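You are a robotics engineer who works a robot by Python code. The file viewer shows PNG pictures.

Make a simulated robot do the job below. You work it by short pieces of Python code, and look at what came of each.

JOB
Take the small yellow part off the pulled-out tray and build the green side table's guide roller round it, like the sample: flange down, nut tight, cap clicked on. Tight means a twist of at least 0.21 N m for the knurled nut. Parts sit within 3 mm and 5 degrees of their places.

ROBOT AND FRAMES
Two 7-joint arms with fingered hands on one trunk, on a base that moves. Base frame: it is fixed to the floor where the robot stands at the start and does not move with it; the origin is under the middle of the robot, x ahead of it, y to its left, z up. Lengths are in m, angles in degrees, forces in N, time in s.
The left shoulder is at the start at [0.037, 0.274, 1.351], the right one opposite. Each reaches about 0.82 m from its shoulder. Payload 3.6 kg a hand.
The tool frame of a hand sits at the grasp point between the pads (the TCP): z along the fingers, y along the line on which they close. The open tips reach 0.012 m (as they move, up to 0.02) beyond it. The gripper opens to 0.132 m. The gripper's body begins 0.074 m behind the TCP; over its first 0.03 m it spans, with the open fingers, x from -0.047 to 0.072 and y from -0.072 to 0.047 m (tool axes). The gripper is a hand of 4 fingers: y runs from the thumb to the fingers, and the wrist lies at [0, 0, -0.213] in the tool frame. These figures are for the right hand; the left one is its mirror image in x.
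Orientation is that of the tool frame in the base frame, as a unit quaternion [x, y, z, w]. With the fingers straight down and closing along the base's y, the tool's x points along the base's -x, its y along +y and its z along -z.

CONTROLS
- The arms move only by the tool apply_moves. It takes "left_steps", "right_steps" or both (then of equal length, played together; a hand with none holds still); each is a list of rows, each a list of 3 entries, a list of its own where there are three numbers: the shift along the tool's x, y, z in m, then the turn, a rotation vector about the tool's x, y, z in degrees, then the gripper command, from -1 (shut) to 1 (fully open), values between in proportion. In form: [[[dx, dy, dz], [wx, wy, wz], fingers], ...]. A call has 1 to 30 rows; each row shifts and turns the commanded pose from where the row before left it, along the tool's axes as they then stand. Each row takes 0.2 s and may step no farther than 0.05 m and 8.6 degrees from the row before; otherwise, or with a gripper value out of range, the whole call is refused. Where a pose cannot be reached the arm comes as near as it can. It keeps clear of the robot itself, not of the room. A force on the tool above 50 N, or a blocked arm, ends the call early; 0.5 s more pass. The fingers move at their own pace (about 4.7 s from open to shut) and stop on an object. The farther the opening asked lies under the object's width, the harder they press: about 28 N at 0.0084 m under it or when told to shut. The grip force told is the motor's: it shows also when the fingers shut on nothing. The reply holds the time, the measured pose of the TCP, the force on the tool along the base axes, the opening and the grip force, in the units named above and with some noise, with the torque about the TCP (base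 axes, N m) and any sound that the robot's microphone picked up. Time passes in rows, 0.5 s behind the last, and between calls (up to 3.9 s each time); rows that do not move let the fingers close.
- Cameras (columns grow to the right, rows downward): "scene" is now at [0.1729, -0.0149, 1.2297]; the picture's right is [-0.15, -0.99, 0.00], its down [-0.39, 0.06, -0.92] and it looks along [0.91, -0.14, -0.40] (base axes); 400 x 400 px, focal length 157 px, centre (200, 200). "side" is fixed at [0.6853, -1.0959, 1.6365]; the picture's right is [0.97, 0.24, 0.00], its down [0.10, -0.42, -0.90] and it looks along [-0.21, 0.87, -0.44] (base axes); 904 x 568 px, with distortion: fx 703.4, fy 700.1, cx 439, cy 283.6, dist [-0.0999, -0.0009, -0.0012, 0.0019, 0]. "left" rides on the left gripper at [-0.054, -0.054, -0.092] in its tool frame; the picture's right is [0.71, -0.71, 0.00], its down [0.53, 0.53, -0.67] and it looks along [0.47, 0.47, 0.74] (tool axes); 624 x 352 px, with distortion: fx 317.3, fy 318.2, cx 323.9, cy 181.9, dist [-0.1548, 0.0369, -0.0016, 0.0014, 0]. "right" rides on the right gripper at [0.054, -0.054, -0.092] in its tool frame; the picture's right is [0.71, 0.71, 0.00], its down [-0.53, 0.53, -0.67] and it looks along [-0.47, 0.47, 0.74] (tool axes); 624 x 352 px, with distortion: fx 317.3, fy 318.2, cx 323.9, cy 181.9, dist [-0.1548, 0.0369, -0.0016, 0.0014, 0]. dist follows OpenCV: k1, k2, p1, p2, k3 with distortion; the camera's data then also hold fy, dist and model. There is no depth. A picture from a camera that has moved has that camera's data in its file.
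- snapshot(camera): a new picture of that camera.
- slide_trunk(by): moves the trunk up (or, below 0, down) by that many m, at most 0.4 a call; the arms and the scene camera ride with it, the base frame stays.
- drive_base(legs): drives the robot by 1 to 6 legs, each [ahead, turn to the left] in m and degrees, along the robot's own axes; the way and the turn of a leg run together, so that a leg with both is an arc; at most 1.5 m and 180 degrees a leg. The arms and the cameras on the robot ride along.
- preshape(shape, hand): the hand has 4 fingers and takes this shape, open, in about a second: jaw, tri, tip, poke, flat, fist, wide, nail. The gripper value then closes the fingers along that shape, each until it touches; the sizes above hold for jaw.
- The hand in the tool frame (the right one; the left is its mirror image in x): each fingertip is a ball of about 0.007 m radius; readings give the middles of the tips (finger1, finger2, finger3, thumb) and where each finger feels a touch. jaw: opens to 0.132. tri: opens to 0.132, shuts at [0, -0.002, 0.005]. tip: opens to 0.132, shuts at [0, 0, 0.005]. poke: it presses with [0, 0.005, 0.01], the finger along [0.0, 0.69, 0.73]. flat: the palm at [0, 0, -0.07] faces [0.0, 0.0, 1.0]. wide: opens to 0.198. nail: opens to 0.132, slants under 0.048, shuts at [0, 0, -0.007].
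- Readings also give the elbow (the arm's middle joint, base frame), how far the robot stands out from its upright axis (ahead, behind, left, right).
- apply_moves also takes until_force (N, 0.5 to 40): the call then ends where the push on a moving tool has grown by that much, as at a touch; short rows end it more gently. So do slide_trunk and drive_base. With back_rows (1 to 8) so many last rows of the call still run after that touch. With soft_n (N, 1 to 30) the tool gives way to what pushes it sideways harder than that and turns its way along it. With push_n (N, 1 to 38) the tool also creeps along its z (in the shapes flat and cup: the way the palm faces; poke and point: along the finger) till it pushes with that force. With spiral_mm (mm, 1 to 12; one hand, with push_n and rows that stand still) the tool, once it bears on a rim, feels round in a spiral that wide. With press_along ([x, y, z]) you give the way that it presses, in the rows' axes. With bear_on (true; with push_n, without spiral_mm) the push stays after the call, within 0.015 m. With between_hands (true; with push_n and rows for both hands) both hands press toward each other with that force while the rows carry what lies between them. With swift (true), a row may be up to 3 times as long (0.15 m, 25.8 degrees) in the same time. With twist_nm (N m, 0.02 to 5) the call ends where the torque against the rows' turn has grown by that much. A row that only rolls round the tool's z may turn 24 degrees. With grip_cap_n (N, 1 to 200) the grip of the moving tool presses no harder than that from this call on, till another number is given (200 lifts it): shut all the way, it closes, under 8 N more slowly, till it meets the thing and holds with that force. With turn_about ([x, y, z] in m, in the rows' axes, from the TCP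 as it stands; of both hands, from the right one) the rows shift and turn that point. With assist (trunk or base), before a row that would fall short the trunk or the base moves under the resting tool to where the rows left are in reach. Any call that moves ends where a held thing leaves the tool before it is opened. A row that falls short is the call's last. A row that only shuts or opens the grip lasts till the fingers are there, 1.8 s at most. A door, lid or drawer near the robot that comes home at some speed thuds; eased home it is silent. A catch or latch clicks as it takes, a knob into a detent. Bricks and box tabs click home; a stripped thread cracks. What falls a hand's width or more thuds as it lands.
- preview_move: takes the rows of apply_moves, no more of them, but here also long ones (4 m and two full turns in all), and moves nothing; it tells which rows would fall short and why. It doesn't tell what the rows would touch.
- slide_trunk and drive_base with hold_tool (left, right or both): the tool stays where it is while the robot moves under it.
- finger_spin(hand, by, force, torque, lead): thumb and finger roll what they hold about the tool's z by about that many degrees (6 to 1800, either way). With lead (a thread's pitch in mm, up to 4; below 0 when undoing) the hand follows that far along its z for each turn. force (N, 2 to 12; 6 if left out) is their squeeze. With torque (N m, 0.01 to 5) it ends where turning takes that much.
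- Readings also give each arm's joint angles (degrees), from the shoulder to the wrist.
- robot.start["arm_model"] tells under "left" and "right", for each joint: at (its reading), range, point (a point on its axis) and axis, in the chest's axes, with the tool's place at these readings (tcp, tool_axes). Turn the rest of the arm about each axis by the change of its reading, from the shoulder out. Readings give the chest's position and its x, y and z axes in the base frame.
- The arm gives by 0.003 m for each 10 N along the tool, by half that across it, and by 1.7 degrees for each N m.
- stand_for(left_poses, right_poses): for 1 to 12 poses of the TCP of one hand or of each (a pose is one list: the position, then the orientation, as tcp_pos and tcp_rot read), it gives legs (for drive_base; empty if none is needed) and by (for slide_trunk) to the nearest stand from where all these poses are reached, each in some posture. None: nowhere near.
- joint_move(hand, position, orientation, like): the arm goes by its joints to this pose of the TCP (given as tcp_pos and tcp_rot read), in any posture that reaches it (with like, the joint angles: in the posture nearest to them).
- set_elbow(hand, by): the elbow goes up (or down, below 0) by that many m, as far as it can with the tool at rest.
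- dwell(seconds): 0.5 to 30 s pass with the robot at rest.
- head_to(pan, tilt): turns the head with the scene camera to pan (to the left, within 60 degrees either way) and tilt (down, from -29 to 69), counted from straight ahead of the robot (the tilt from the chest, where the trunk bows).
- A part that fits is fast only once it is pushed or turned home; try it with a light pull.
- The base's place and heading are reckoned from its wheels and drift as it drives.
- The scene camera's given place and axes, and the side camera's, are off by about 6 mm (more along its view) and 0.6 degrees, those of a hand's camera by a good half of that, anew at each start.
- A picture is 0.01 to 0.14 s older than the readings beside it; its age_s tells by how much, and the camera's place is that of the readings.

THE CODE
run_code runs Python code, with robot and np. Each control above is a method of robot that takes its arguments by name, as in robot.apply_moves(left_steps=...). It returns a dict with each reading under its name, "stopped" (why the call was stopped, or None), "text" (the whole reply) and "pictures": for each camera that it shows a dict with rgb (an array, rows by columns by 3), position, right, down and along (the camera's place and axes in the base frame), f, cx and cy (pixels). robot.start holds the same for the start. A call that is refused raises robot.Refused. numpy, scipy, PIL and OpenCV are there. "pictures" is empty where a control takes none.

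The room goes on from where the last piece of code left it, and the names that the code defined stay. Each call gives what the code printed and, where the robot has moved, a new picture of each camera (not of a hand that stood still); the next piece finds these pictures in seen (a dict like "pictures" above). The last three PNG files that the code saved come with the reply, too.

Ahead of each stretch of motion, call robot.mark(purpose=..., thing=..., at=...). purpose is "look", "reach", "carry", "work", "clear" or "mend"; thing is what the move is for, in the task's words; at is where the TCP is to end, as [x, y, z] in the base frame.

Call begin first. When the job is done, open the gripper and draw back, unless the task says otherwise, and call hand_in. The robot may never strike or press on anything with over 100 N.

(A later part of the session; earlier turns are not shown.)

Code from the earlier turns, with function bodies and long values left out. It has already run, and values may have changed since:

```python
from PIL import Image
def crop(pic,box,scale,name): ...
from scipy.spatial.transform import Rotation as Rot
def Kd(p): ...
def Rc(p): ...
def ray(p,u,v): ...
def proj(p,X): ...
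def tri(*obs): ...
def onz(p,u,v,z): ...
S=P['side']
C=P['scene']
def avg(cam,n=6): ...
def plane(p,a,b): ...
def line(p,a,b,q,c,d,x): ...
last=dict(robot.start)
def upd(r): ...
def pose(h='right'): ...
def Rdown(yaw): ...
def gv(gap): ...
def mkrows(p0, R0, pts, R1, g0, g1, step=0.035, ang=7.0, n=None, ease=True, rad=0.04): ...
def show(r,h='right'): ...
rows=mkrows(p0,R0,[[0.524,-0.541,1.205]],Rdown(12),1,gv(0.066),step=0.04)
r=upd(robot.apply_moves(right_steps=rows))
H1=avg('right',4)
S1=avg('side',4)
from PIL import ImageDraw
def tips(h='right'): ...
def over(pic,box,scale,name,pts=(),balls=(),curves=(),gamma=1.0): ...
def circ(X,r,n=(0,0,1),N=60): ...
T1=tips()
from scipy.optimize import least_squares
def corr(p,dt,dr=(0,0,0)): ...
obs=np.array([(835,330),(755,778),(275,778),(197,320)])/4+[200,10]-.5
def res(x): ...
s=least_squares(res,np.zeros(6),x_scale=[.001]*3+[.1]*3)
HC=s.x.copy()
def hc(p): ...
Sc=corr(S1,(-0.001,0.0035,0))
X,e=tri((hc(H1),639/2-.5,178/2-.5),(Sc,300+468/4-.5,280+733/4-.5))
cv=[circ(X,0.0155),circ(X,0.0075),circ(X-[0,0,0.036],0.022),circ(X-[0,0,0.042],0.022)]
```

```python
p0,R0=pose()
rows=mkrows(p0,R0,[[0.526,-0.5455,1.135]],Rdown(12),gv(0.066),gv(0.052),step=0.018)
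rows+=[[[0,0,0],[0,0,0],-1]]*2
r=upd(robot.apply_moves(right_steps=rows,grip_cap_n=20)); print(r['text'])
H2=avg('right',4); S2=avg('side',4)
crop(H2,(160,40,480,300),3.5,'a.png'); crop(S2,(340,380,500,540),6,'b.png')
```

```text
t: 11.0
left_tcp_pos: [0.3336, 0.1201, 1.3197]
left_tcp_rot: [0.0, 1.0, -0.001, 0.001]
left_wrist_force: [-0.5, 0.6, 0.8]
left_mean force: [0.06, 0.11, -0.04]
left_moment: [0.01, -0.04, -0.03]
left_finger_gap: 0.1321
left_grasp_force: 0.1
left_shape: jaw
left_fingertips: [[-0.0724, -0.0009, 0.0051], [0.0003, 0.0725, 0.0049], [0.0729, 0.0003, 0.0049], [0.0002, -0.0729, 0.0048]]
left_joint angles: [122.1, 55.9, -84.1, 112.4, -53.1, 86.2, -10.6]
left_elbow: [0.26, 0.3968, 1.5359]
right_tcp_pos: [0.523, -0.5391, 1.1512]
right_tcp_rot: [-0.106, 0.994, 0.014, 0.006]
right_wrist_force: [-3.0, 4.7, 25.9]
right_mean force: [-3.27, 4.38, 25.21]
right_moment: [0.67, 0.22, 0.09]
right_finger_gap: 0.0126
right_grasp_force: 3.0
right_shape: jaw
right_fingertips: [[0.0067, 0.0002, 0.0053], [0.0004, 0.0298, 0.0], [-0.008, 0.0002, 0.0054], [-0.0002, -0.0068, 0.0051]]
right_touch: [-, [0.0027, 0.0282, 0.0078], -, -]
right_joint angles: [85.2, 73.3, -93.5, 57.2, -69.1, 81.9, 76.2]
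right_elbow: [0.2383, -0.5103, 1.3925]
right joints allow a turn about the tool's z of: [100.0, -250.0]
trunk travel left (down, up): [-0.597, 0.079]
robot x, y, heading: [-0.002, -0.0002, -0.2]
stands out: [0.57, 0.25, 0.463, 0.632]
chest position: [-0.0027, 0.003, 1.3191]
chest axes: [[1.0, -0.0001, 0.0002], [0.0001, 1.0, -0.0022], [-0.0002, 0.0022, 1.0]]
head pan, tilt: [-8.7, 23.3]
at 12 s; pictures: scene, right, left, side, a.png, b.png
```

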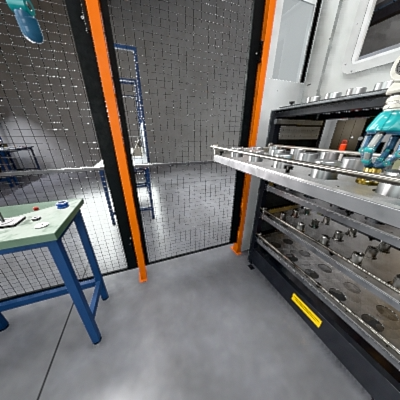

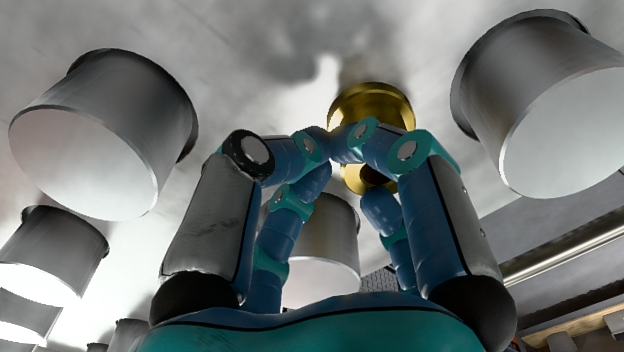

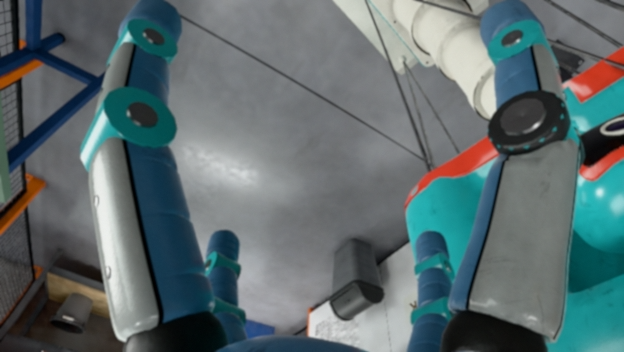

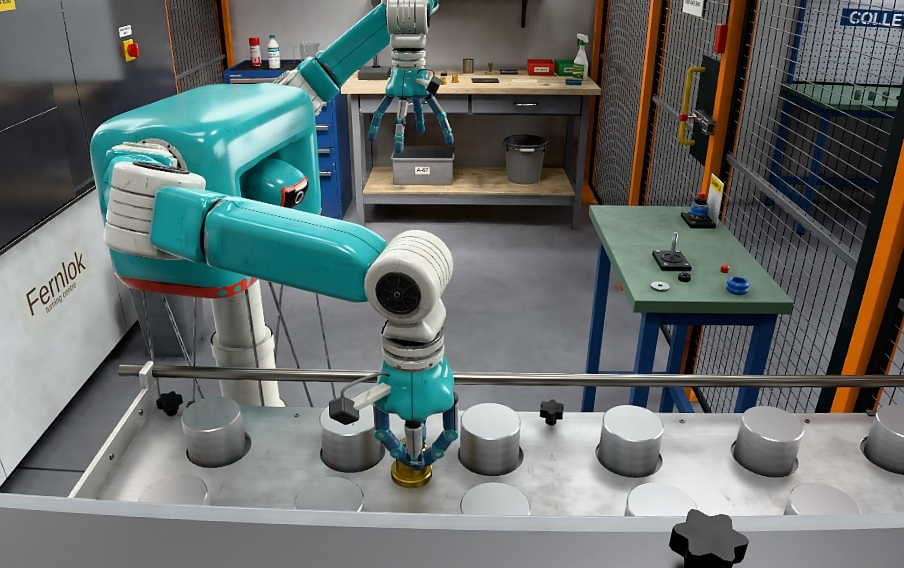

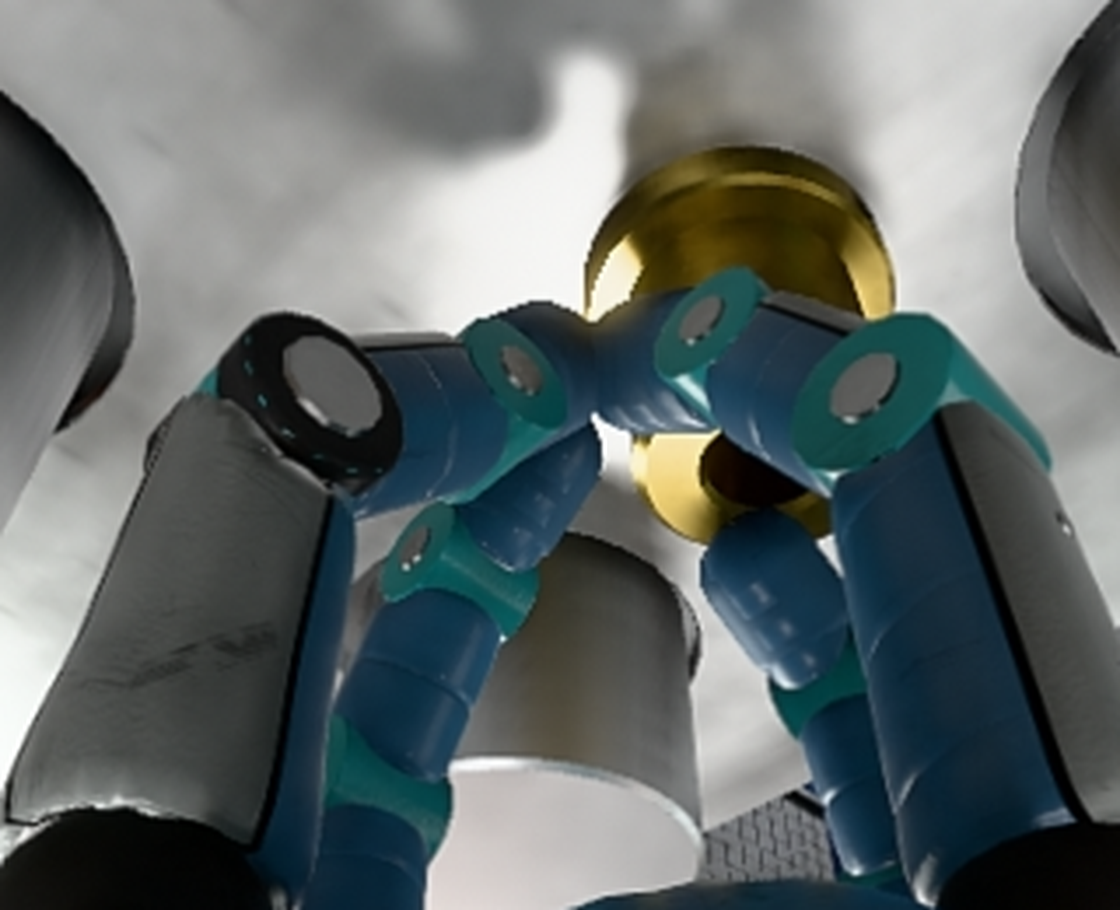

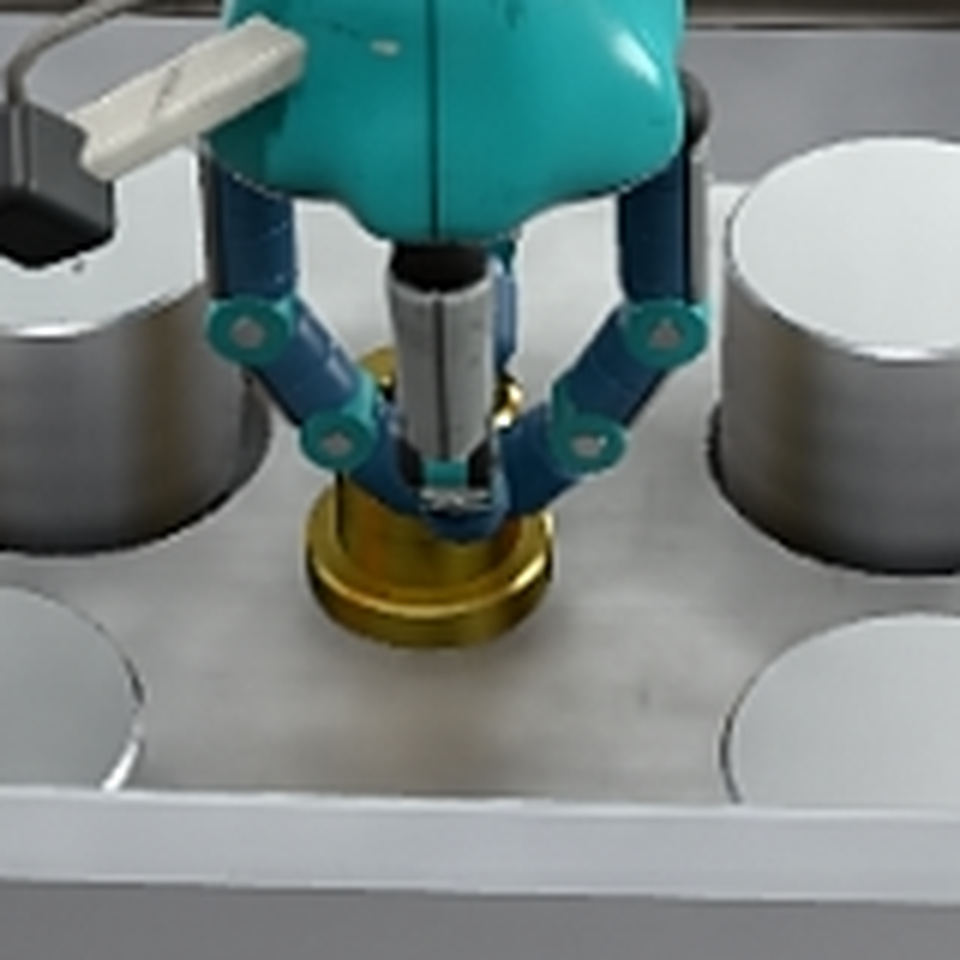

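```python
print(r['stopped'],[k for k in r]); print(rows)
p,R=pose()
# flange bottom front edge in side view
for z in [1.113]:
    a=onz(corr(S2,(-0.001,0.0035,0)),340+305/6-.5,380+552/6-.5,z);b=onz(corr(S2,(-0.001,0.0035,0)),340+555/6-.5,380+552/6-.5,z)
    print(a,b,(a+b)/2,np.linalg.norm(a-b))
Xn=(a+b)/2; Xn[2]=1.146
print('in tool',R.inv().apply(Xn-p))
print(onz(hc(H2),160+757/3.5-.5,40+457/3.5-.5,1.146))
def bushc(X): return [circ(X,0.0165),circ(X,0.008),circ(X-[0,0,0.033],0.023),circ(X-[0,0,0.040],0.023)]
over(hc(H2),(300,60,440,220),6,'a.png',curves=bushc(Xn),balls=tips())
over(corr(S2,(-0.001,0.0035,0)),(370,420,460,510),10,'b.png',curves=bushc(Xn),balls=tips())
```

```text
None ['stopped', 'text', 't', 'left_tcp_pos', 'left_tcp_rot', 'left_wrist_force', 'left_mean force', 'left_moment', 'left_finger_gap', 'left_grasp_force', 'left_shape', 'left_fingertips', 'left_joint angles', 'left_elbow', 'right_tcp_pos', 'right_tcp_rot', 'right_wrist_force', 'right_mean force', 'right_moment', 'right_finger_gap', 'right_grasp_force', 'right_shape', 'right_fingertips', 'right_touch', 'right_joint angles', 'right_elbow', "right joints allow a turn about the tool's z of", 'trunk travel left (down, up)', 'robot x, y, heading', 'stands out', 'chest position', 'chest axes', 'head pan, tilt', 'pictures']
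[[[-0.0001446955811429987, -0.00037406961934119295, 0.005645282313026118], [-0.0009541165437876013, 0.009077812529398469, 0.00477847106196411], -0.050505050505050525], [[-0.0003844399820341247, -0.0009877600149215682, 0.014903468143329962], [-0.002518867675599275, 0.023965425077611992, 0.012615163603580398], -0.10101010101010105], [[-0.0003908912397748403, -0.0009883298499256093, 0.014903262555310569], [-0.002518867675599274, 0.023965425077612006, 0.012615163603580398], -0.15151515151515157], [[-0.000397342536260151, -0.0009888982554141612, 0.01490305424385974], [-0.0025188676755992724, 0.023965425077611992, 0.012615163603581987], -0.2020202020202021], [[-0.00040379387003648844, -0.0009894652312591938, 0.014902843209024429], [-0.002518867675599279, 0.023965425077612016, 0.012615163603580398], -0.21212121212121215], [[-0.00015539592410965844, -0.00037501165808077235, 0.005644935398049788], [-0.0009541165437876037, 0.009077812529398505, 0.00477847106196093], -0.21212121212121215], [[0, 0, 0], [0, 0, 0], -1], [[0, 0, 0], [0, 0, 0], -1]]
[ 0.4909 -0.5298  1.113 ] [ 0.5352 -0.5188  1.113 ] [ 0.5131 -0.5243  1.113 ] 0.04571545504260841
in tool [0.0067 0.0164 0.0055]
[ 0.5127 -0.5232  1.146 ]
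at 12 s; pictures: a.png, b.png
```

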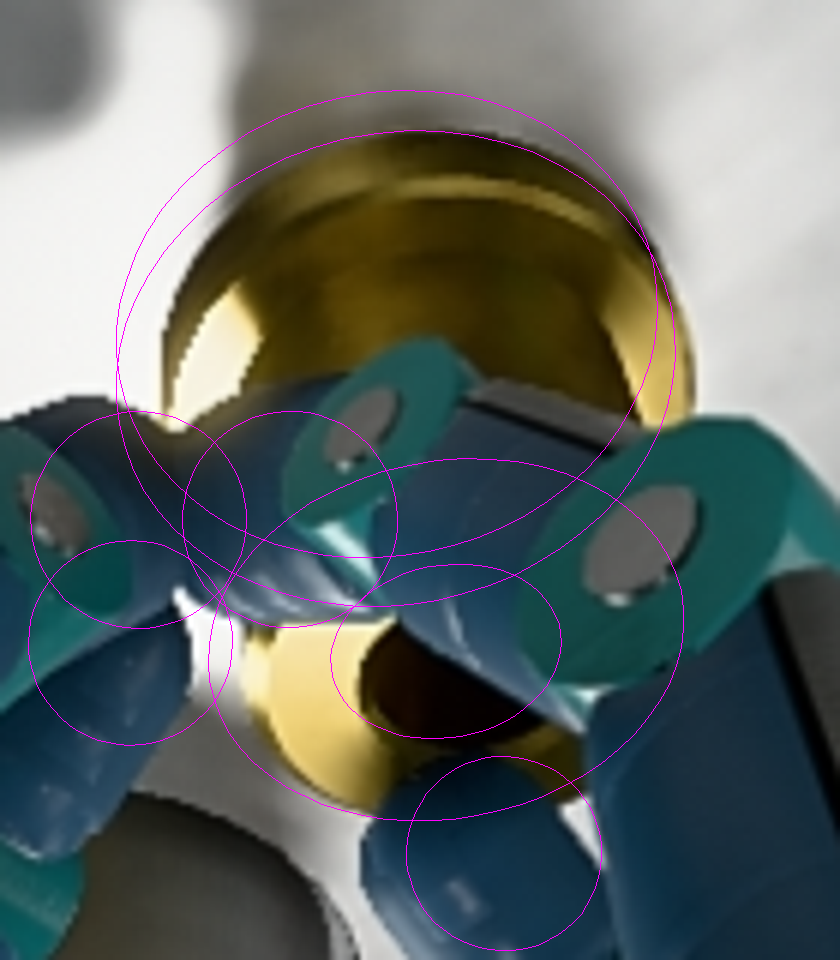

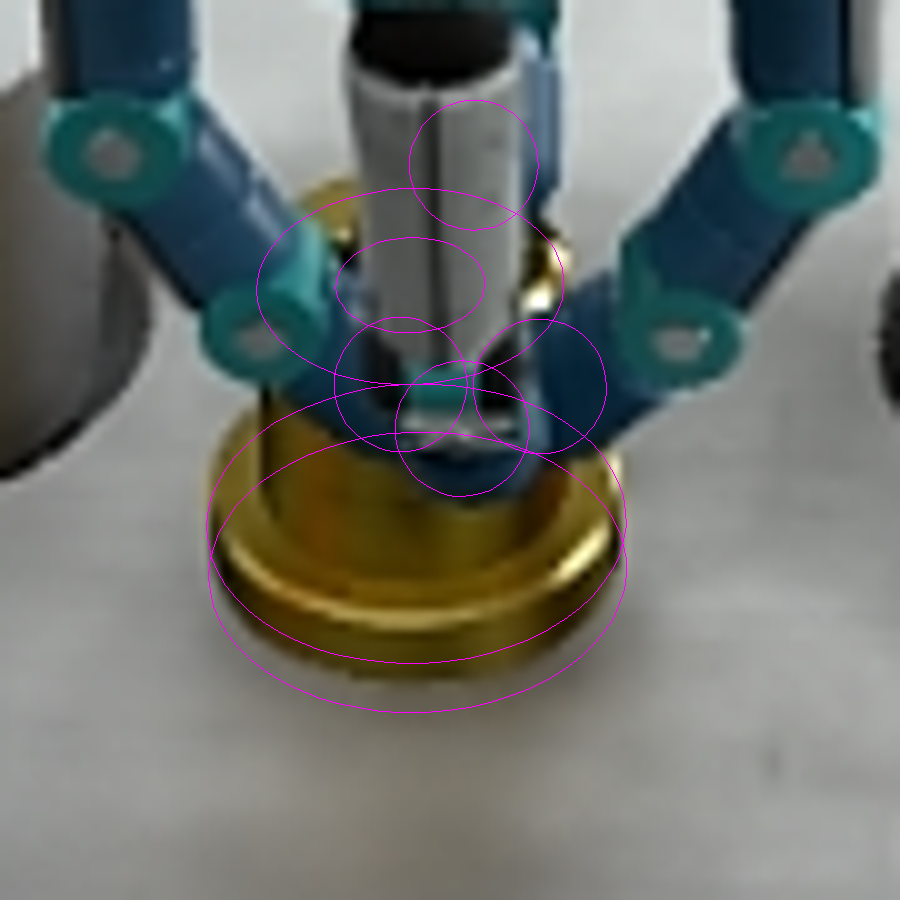

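```python
robot.mark(purpose='mend',thing='small yellow part',at=[0.512,-0.519,1.175])
g=gv(0.046)
rows=[[[0,0,0],[0,0,0],g]]+[[[0,0,-0.004],[0,0,0],g]]*6+[[[0,0,-0.008],[0,0,0],g]]*2
r=upd(robot.apply_moves(right_steps=rows)); show(r)
H3=avg('right',4); S3=avg('side',4)
crop(H3,(160,20,480,280),3.5,'a.png'); crop(S3,(340,380,500,540),6,'b.png')
```

```text
stopped None t 16.6
  right_tcp_pos [0.5259, -0.5447, 1.175]
  right_tcp_rot [-0.103, 0.995, -0.001, 0.0]
  right_wrist_force [-0.4, -0.3, 0.0]
  right_moment [-0.01, 0.0, 0.01]
  right_finger_gap 0.0463
  right_grasp_force 0.0
  right_shape jaw
  right_fingertips [[0.0306, -0.0007, 0.0065], [-0.0005, 0.0309, 0.0058], [-0.0301, 0.0001, 0.0045], [-0.0002, -0.0302, 0.0048]]
  right_joint angles [88.2, 73.9, -93.3, 57.2, -71.0, 85.3, 77.2]
  right_elbow [0.2344, -0.5153, 1.4035]
  right joints allow a turn about the tool's z of [100.0, -250.0]
  robot x, y, heading [-0.002, -0.0002, -0.2]
  chest position [0.0012, 0.0003, 1.3201]
at 17 s; pictures: scene, right, left, side, a.png, b.png
```

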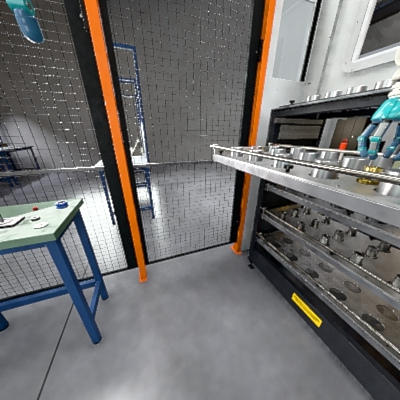

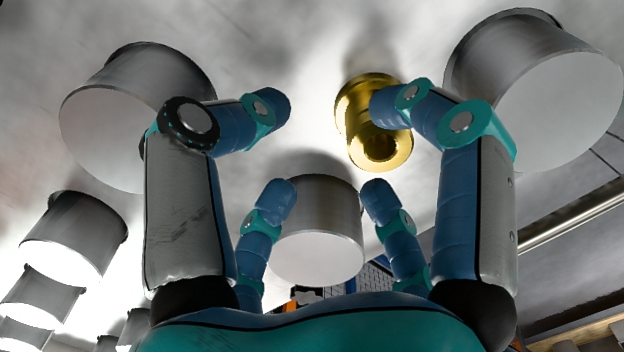

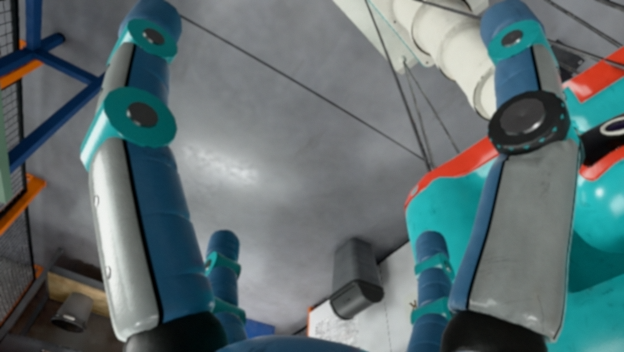

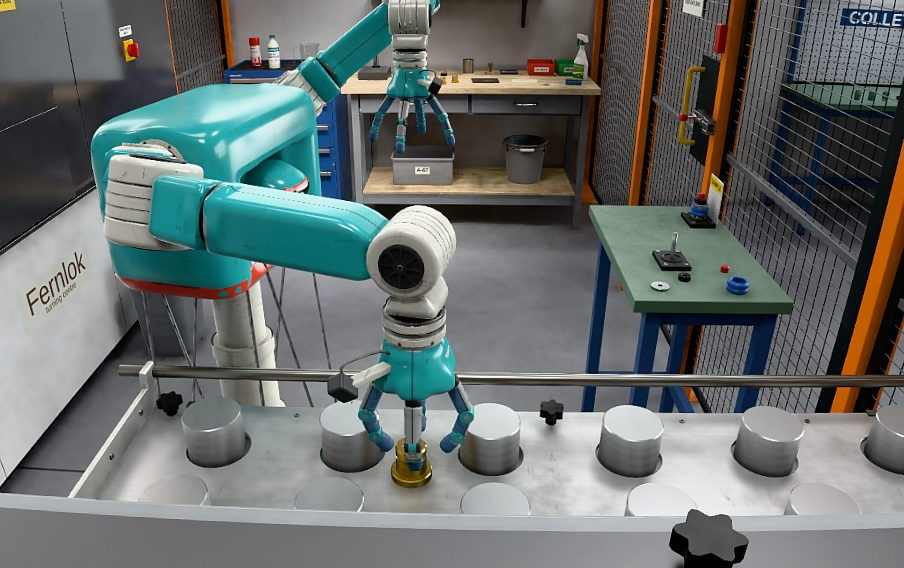

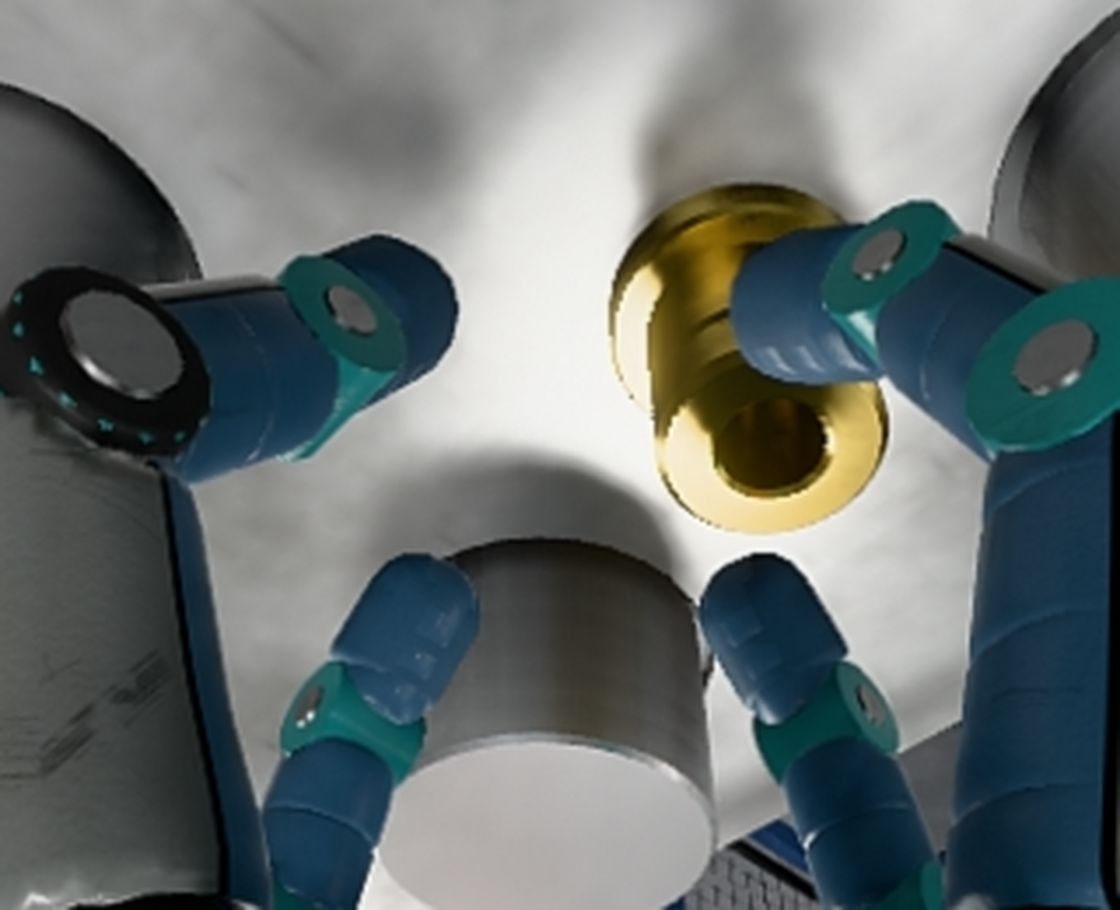

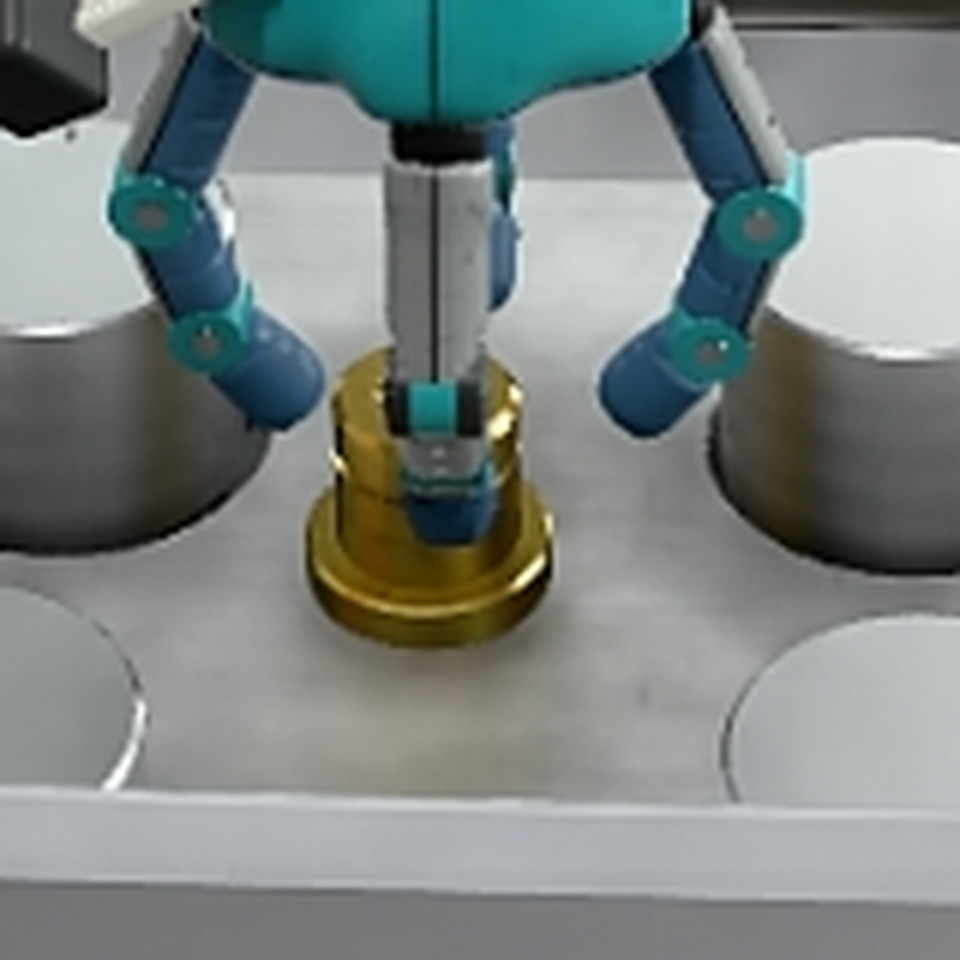

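```python
Xn=onz(hc(H3),160+771/3.5-.5,20+443/3.5-.5,1.146);print(Xn)
over(hc(H3),(310,50,440,190),6,'a.png',curves=bushc(Xn),balls=tips())
over(corr(S3,(-0.001,0.0035,0)),(370,420,460,510),10,'b.png',curves=bushc(Xn),balls=tips())
# depth check by the tray's little screw seen in H1,H2,H3 and side
print(tri((hc(H1),866/2-.5,347/2-.5),(corr(S1,(-0.001,0.0035,0)),300+497/4-.5,280+550/4-.5)))
print(tri((hc(H1),1244/2-.5,98/2-.5),(corr(S1,(-0.001,0.0035,0)),297.5,414)))
```

```text
[ 0.5117 -0.521   1.146 ]
(array([ 0.499 , -0.4195,  1.108 ]), [0.0009, 0.0009])
(array([ 0.3473, -0.4529,  1.1089]), [0.0011, 0.0011])
at 17 s; pictures: a.png, b.png
```

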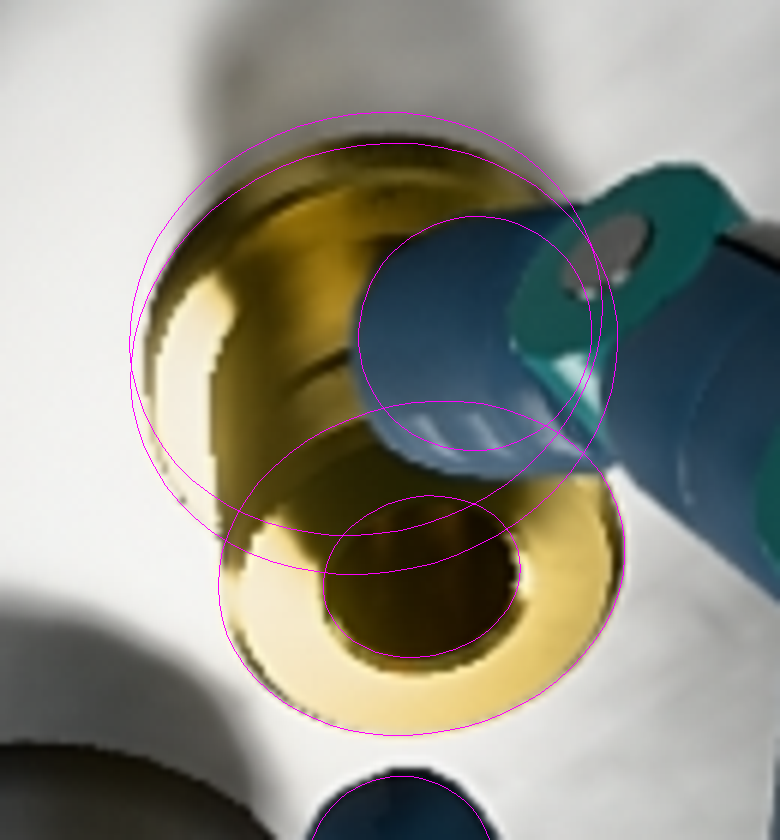

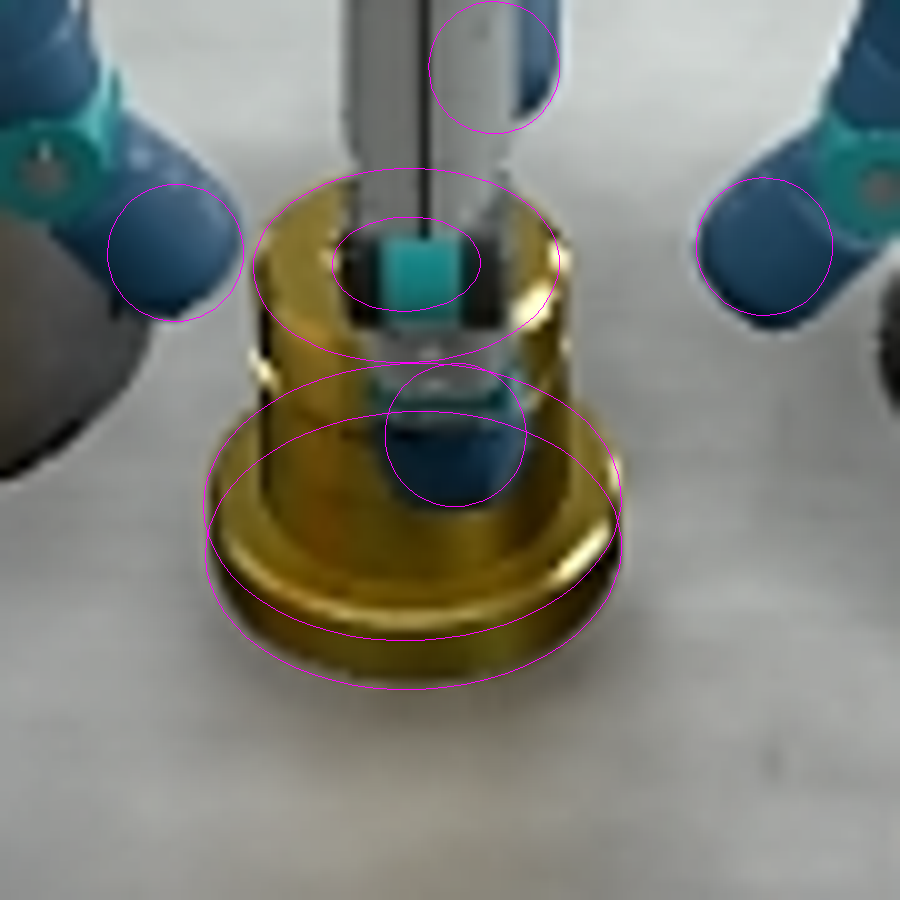

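```python
robot.mark(purpose='mend',thing='small yellow part',at=[0.512,-0.5205,1.133])
p0,R0=pose()
rows=mkrows(p0,R0,[[0.512,-0.5205,1.170],[0.512,-0.5205,1.133]],Rdown(16),gv(0.046),gv(0.055),step=0.008,rad=0.01)
for w in rows: w[2]=gv(0.055)
r=upd(robot.apply_moves(right_steps=rows,until_force=4)); show(r)
H4=avg('right',4); S4=avg('side',4)
over(hc(H4),(200,60,460,280),4,'a.png',balls=tips(),curves=bushc(np.array([0.512,-0.5205,1.145]))); crop(S4,(340,380,500,540),6,'b.png')
```

```text
stopped None t 19.7
  right_tcp_pos [0.5107, -0.5208, 1.1336]
  right_tcp_rot [-0.14, 0.99, 0.002, -0.002]
  right_wrist_force [-0.4, -0.6, 0.8]
  right_moment [0.03, 0.03, 0.0]
  right_finger_gap 0.0541
  right_grasp_force 0.0
  right_shape jaw
  right_fingertips [[0.0343, -0.0001, 0.0056], [0.0004, 0.0346, 0.0058], [-0.0338, 0.0009, 0.0059], [-0.0002, -0.0339, 0.0046]]
  right_joint angles [84.5, 76.2, -93.3, 67.9, -72.0, 79.2, 79.9]
  right_elbow [0.2234, -0.5233, 1.3942]
  right joints allow a turn about the tool's z of [90.0, -250.0]
  robot x, y, heading [-0.002, -0.0002, -0.2]
  chest position [0.0012, 0.0003, 1.3202]
at 20 s; pictures: scene, right, side, a.png, b.png
```

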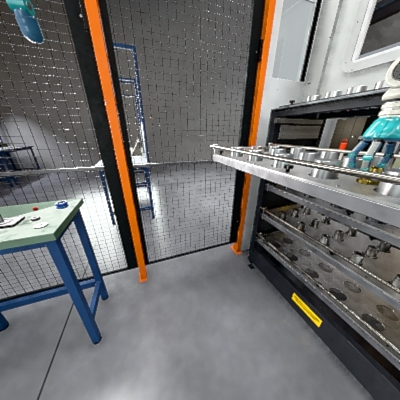

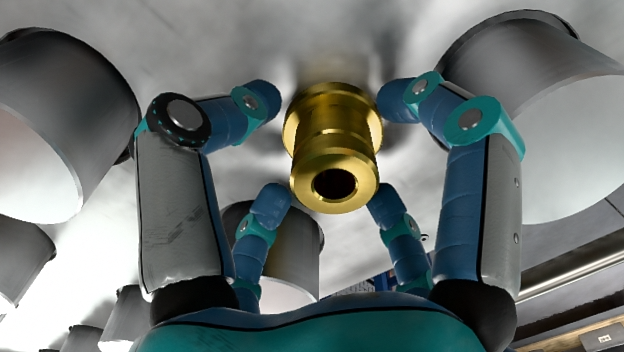

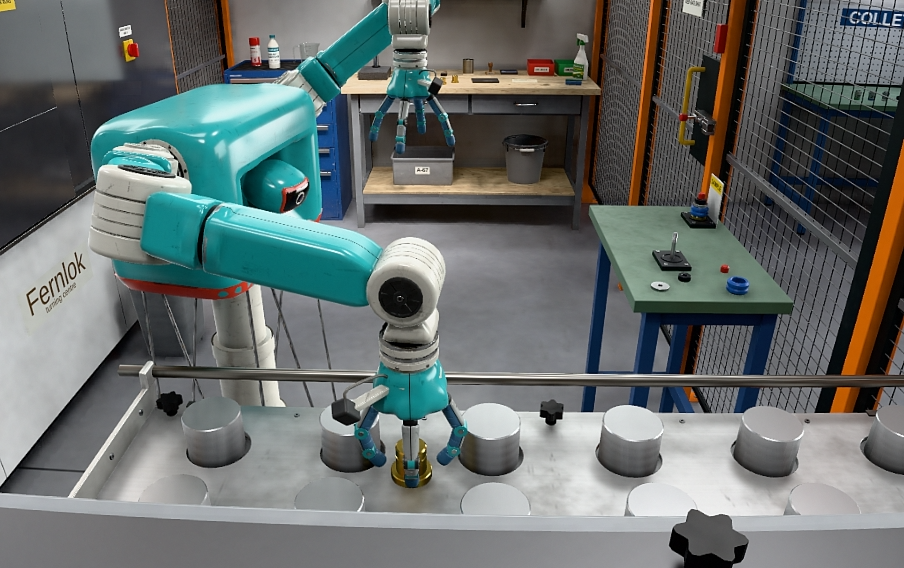

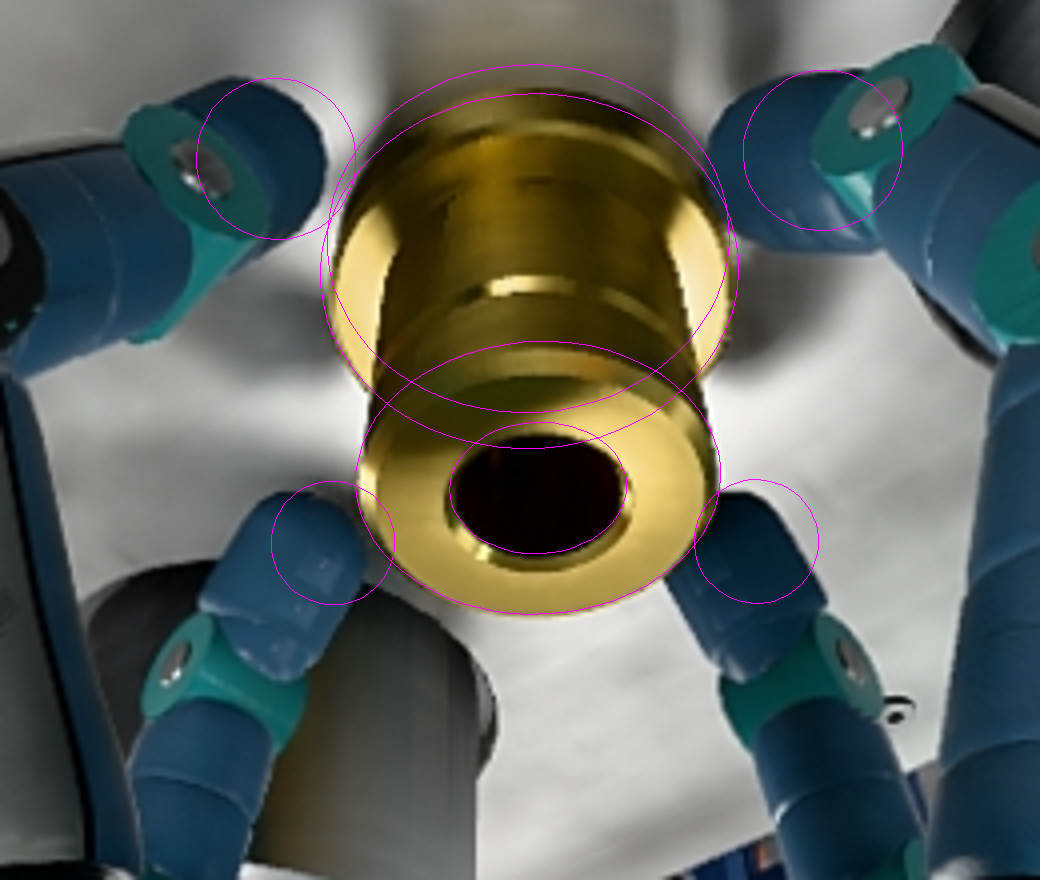

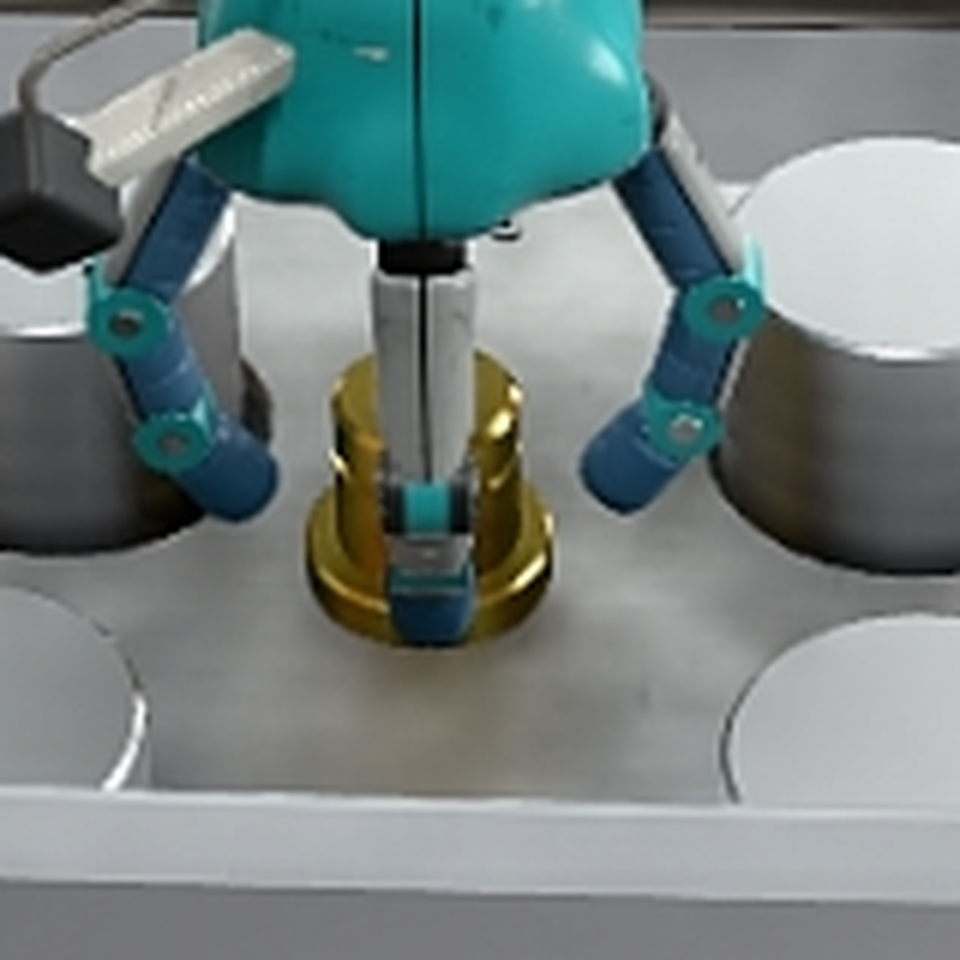

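```python
def camtool(r,h='right'):
    p=np.array(r[h+'_tcp_pos']);R=Rot.from_quat(r[h+'_tcp_rot']);c=r['pictures'][h]
    return R.inv().apply(c['position']-p),R.inv().as_matrix()@Rc(c)
print(camtool(r));print(camtool(robot.start))
print(r['pictures']['right']['position'],H4['position'],seen['right']['position'])
for i in range(5):
    q=robot.snapshot(camera='right')['pictures']['right'];print(q['position'],q['along'],q['age_s'])
```

```text
Traceback (most recent call last):
  File "code13", line 5, in <module>
    print(camtool(r));print(camtool(robot.start))
          ~~~~~~~^^^
  File "code13", line 3, in camtool
    p=np.array(r[h+'_tcp_pos']);R=Rot.from_quat(r[h+'_tcp_rot']);c=r['pictures'][h]
                                                                   ~~~~~~~~~~~~~^^^
KeyError: 'right'
at 20 s; pictures: none, as the robot has not moved
```

```python
print(r['pictures'].keys())
print(camtool(robot.start))
p,R=pose()
print(R.inv().apply(H4['position']-p),R.inv().as_matrix()@Rc(H4))
print(H4['position'],seen['right']['position'])
for i in range(5):
    q=robot.snapshot(camera='right')['pictures']['right'];print(q['position'],q['along'],q['age_s'])
```

```text
dict_keys([])
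(array([ 0.0549, -0.0531, -0.0927]), array([[ 0.706 , -0.5275, -0.4726],
       [ 0.7082,  0.5256,  0.4714],
       [-0.0003, -0.6675,  0.7446]]))
[ 0.0534 -0.0548 -0.0937] [[ 0.7071 -0.5246 -0.4742]
 [ 0.7071  0.5247  0.4739]
 [ 0.0002 -0.6704  0.742 ]]
[ 0.475  -0.5886  1.2272] [ 0.475  -0.5886  1.2272]
[ 0.475  -0.5886  1.2272] [ 0.3208  0.5893 -0.7414] 0.021
[ 0.475  -0.5886  1.2272] [ 0.3208  0.5893 -0.7414] 0.021
[ 0.475  -0.5886  1.2272] [ 0.3208  0.5893 -0.7414] 0.021
[ 0.475  -0.5886  1.2272] [ 0.3208  0.5893 -0.7414] 0.021
[ 0.475  -0.5886  1.2272] [ 0.3208  0.5893 -0.7414] 0.021
at 20 s; pictures: none, as the robot has not moved
```

```python
rows=[[[0,0.001,0],[0,0,0],gv(0.046)],[[0,0.001,0],[0,0,0],gv(0.040)],[[0,0,0],[0,0,0],gv(0.030)],[[0,0,0],[0,0,0],gv(0.030)]]
r=upd(robot.apply_moves(right_steps=rows,grip_cap_n=6)); show(r)
def snap(c): return robot.snapshot(camera=c)['pictures'][c]
H5=snap('right'); S5=snap('side')
print(np.abs(snap('side')['rgb'].astype(int)-S5['rgb']).mean())
crop(H5,(200,60,460,280),4,'a.png'); crop(S5,(340,380,500,540),6,'b.png')
```

```text
stopped None t 21.2
  right_tcp_pos [0.5106, -0.5195, 1.1335]
  right_tcp_rot [-0.14, 0.99, 0.002, -0.002]
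  right_wrist_force [0.3, -0.2, -0.5]
  right_mean force [-0.18, 0.54, -0.05]
  right_moment [0.04, 0.03, 0.03]
  right_finger_gap 0.0336
  right_grasp_force 5.5
  right_shape jaw
  right_fingertips [[0.0225, 0.0008, 0.0052], [0.0, 0.022, 0.0051], [-0.0209, 0.0, 0.0048], [0.0006, -0.0219, 0.0039]]
  right_touch [[0.0167, 0.001, 0.0055], [0.0017, 0.0173, 0.0049], [-0.0168, 0.0006, 0.0054], [-0.0016, -0.0164, 0.0036]]
  right_joint angles [84.5, 76.4, -93.3, 68.5, -72.1, 79.2, 80.3]
  right_elbow [0.2274, -0.5262, 1.3951]
  right joints allow a turn about the tool's z of [90.0, -250.0]
  robot x, y, heading [-0.002, -0.0002, -0.2]
  chest position [0.0013, 0.0003, 1.3201]
0.7937037787195147
at 21 s; pictures: scene, right, side, a.png, b.png
```

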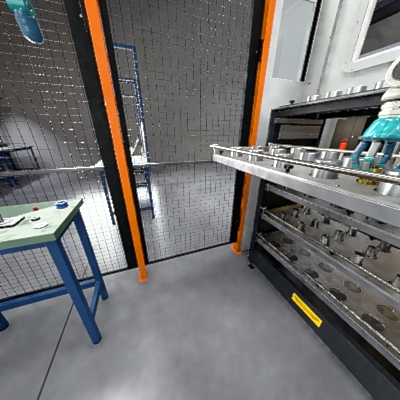

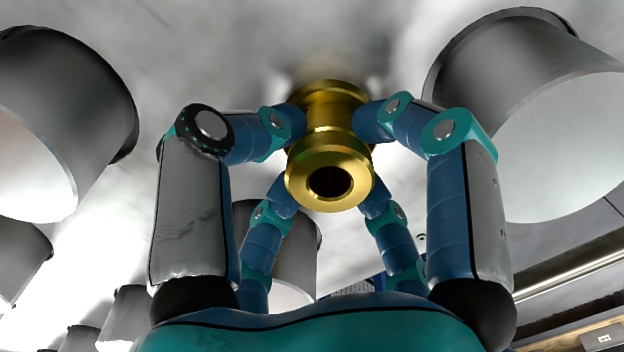

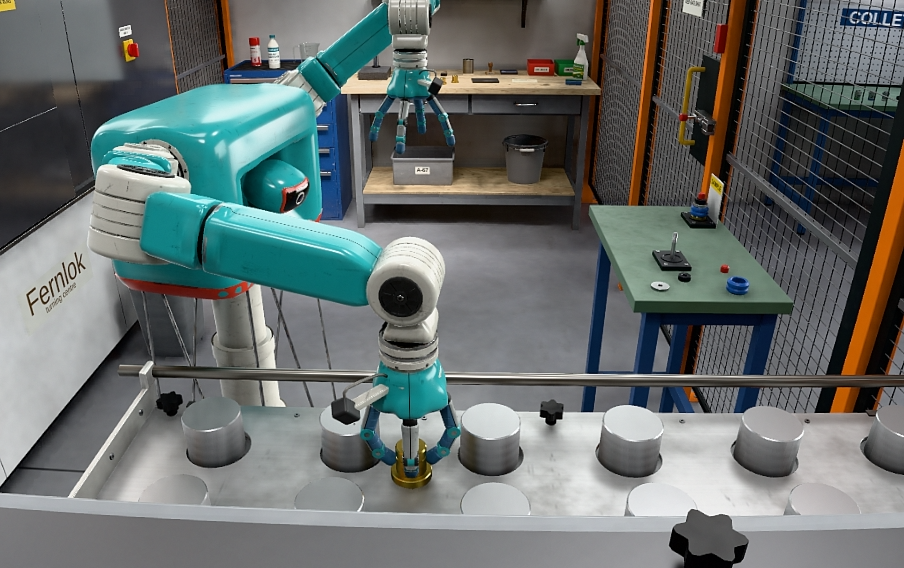

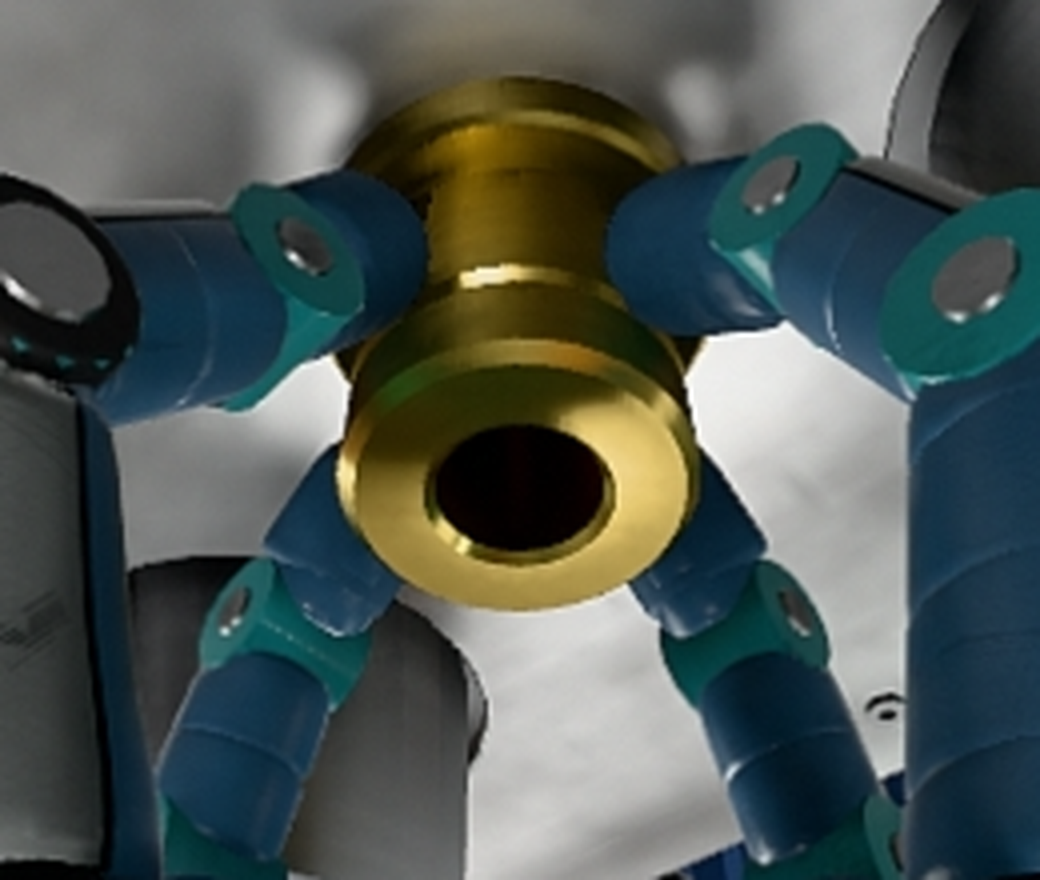

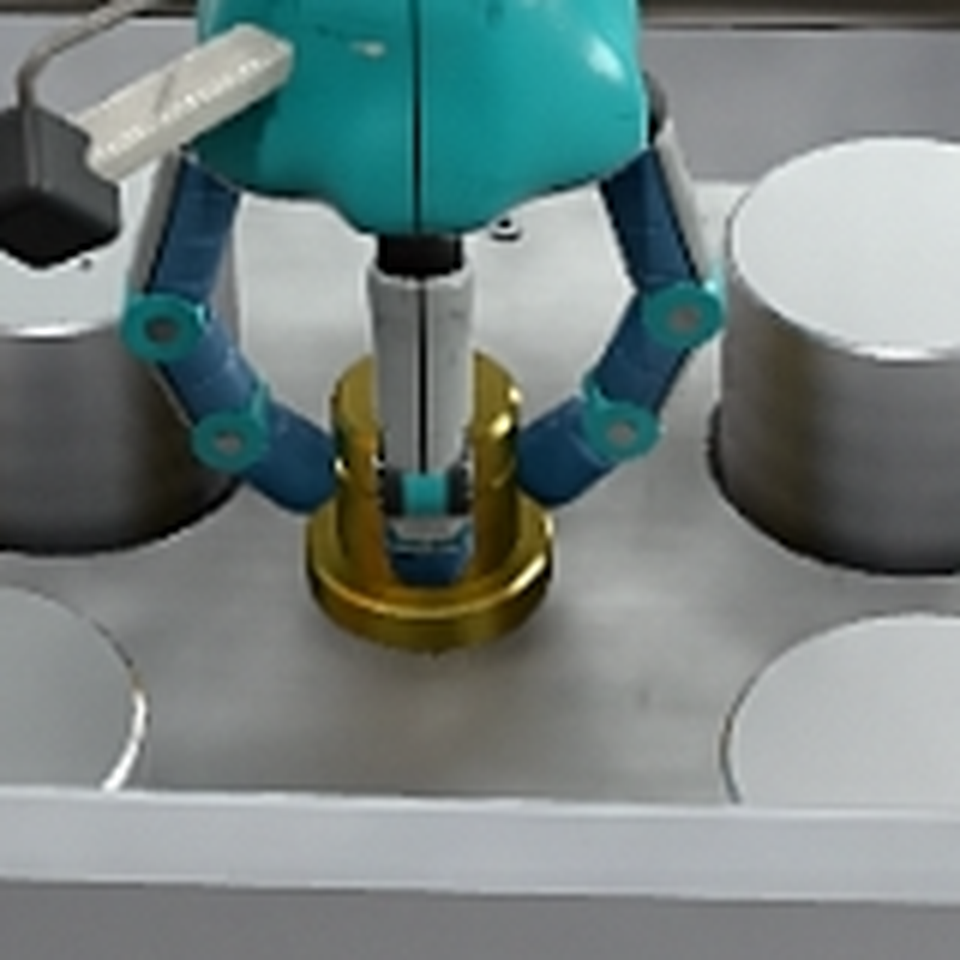

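```python
robot.mark(purpose='carry',thing='small yellow part',at=[0.89,0.745,0.90])
G=gv(0.030)
rows=[[[0,0,-d],[0,0,0],G] for d in (0.002,0.004,0.006,0.008,0.008,0.004)]
r=upd(robot.apply_moves(right_steps=rows,grip_cap_n=8)); show(r)
H6=avg('right',3); S6=avg('side',3)
crop(H6,(200,60,460,280),4,'a.png'); crop(S6,(340,360,500,520),6,'b.png')
e1=np.array([np.cos(np.radians(12.1)),np.sin(np.radians(12.1)),0]);e2=np.array([-e1[1],e1[0],0])
for n,(u,v) in dict(machine1=(5,480),machine2=(135,325),bin1=(152,358),bin2=(205,355)).items():
    X=onz(S,u,v,0);print(n,X,X@e1,X@e2)
for n,(u,v) in dict(leg1=(290/3,1028/3),leg2=(316/3,897/3),fence=(430/3,845/3),fence2=(560/3,760/3)).items():
    X=onz(C,u,v,0);print(n,X,X@e1,X@e2)
```

```text
stopped None t 22.7
  right_tcp_pos [0.51, -0.5203, 1.1659]
  right_tcp_rot [-0.14, 0.99, 0.002, -0.002]
  right_wrist_force [0.1, 0.3, -3.3]
  right_moment [0.01, -0.01, -0.02]
  right_finger_gap 0.0333
  right_grasp_force 8.2
  right_shape jaw
  right_fingertips [[0.0208, 0.0002, 0.0043], [0.0, 0.0211, 0.0049], [-0.0214, 0.0001, 0.0043], [0.0007, -0.0207, 0.0042]]
  right_touch [[0.017, -0.0004, 0.0033], [0.0005, 0.0157, 0.0052], [-0.0175, 0.0002, 0.0038], [-0.0011, -0.0168, 0.0038]]
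  right_joint angles [87.6, 77.3, -92.3, 68.1, -72.1, 83.3, 80.2]
  right_elbow [0.2189, -0.5239, 1.4045]
  right joints allow a turn about the tool's z of [90.0, -250.0]
  robot x, y, heading [-0.002, -0.0002, -0.2]
  chest position [0.0015, 0.0001, 1.3202]
machine1 [-1.2151  0.2806  0.    ] -1.1292864714899435 0.5290624786832344
machine2 [-1.4358  1.3796  0.    ] -1.114694133383708 1.649867535775061
bin1 [-1.1738  1.1355  0.    ] -0.9097424907959585 1.3563523296549063
bin2 [-0.9539  1.2198  0.    ] -0.6770536619443114 1.392628540294597
leg1 [0.8238 0.5508 0.    ] 0.9209307938908451 0.36588204222462406
leg2 [1.1211 0.6092 0.    ] 1.2239104393314082 0.36062633899835095
fence [1.2404 0.3354 0.    ] 1.2830920118202558 0.06790859427046828
fence2 [ 1.5404 -0.0757  0.    ] 1.4903290536967566 -0.39692267445390655
at 23 s; pictures: scene, right, side, a.png, b.png
```

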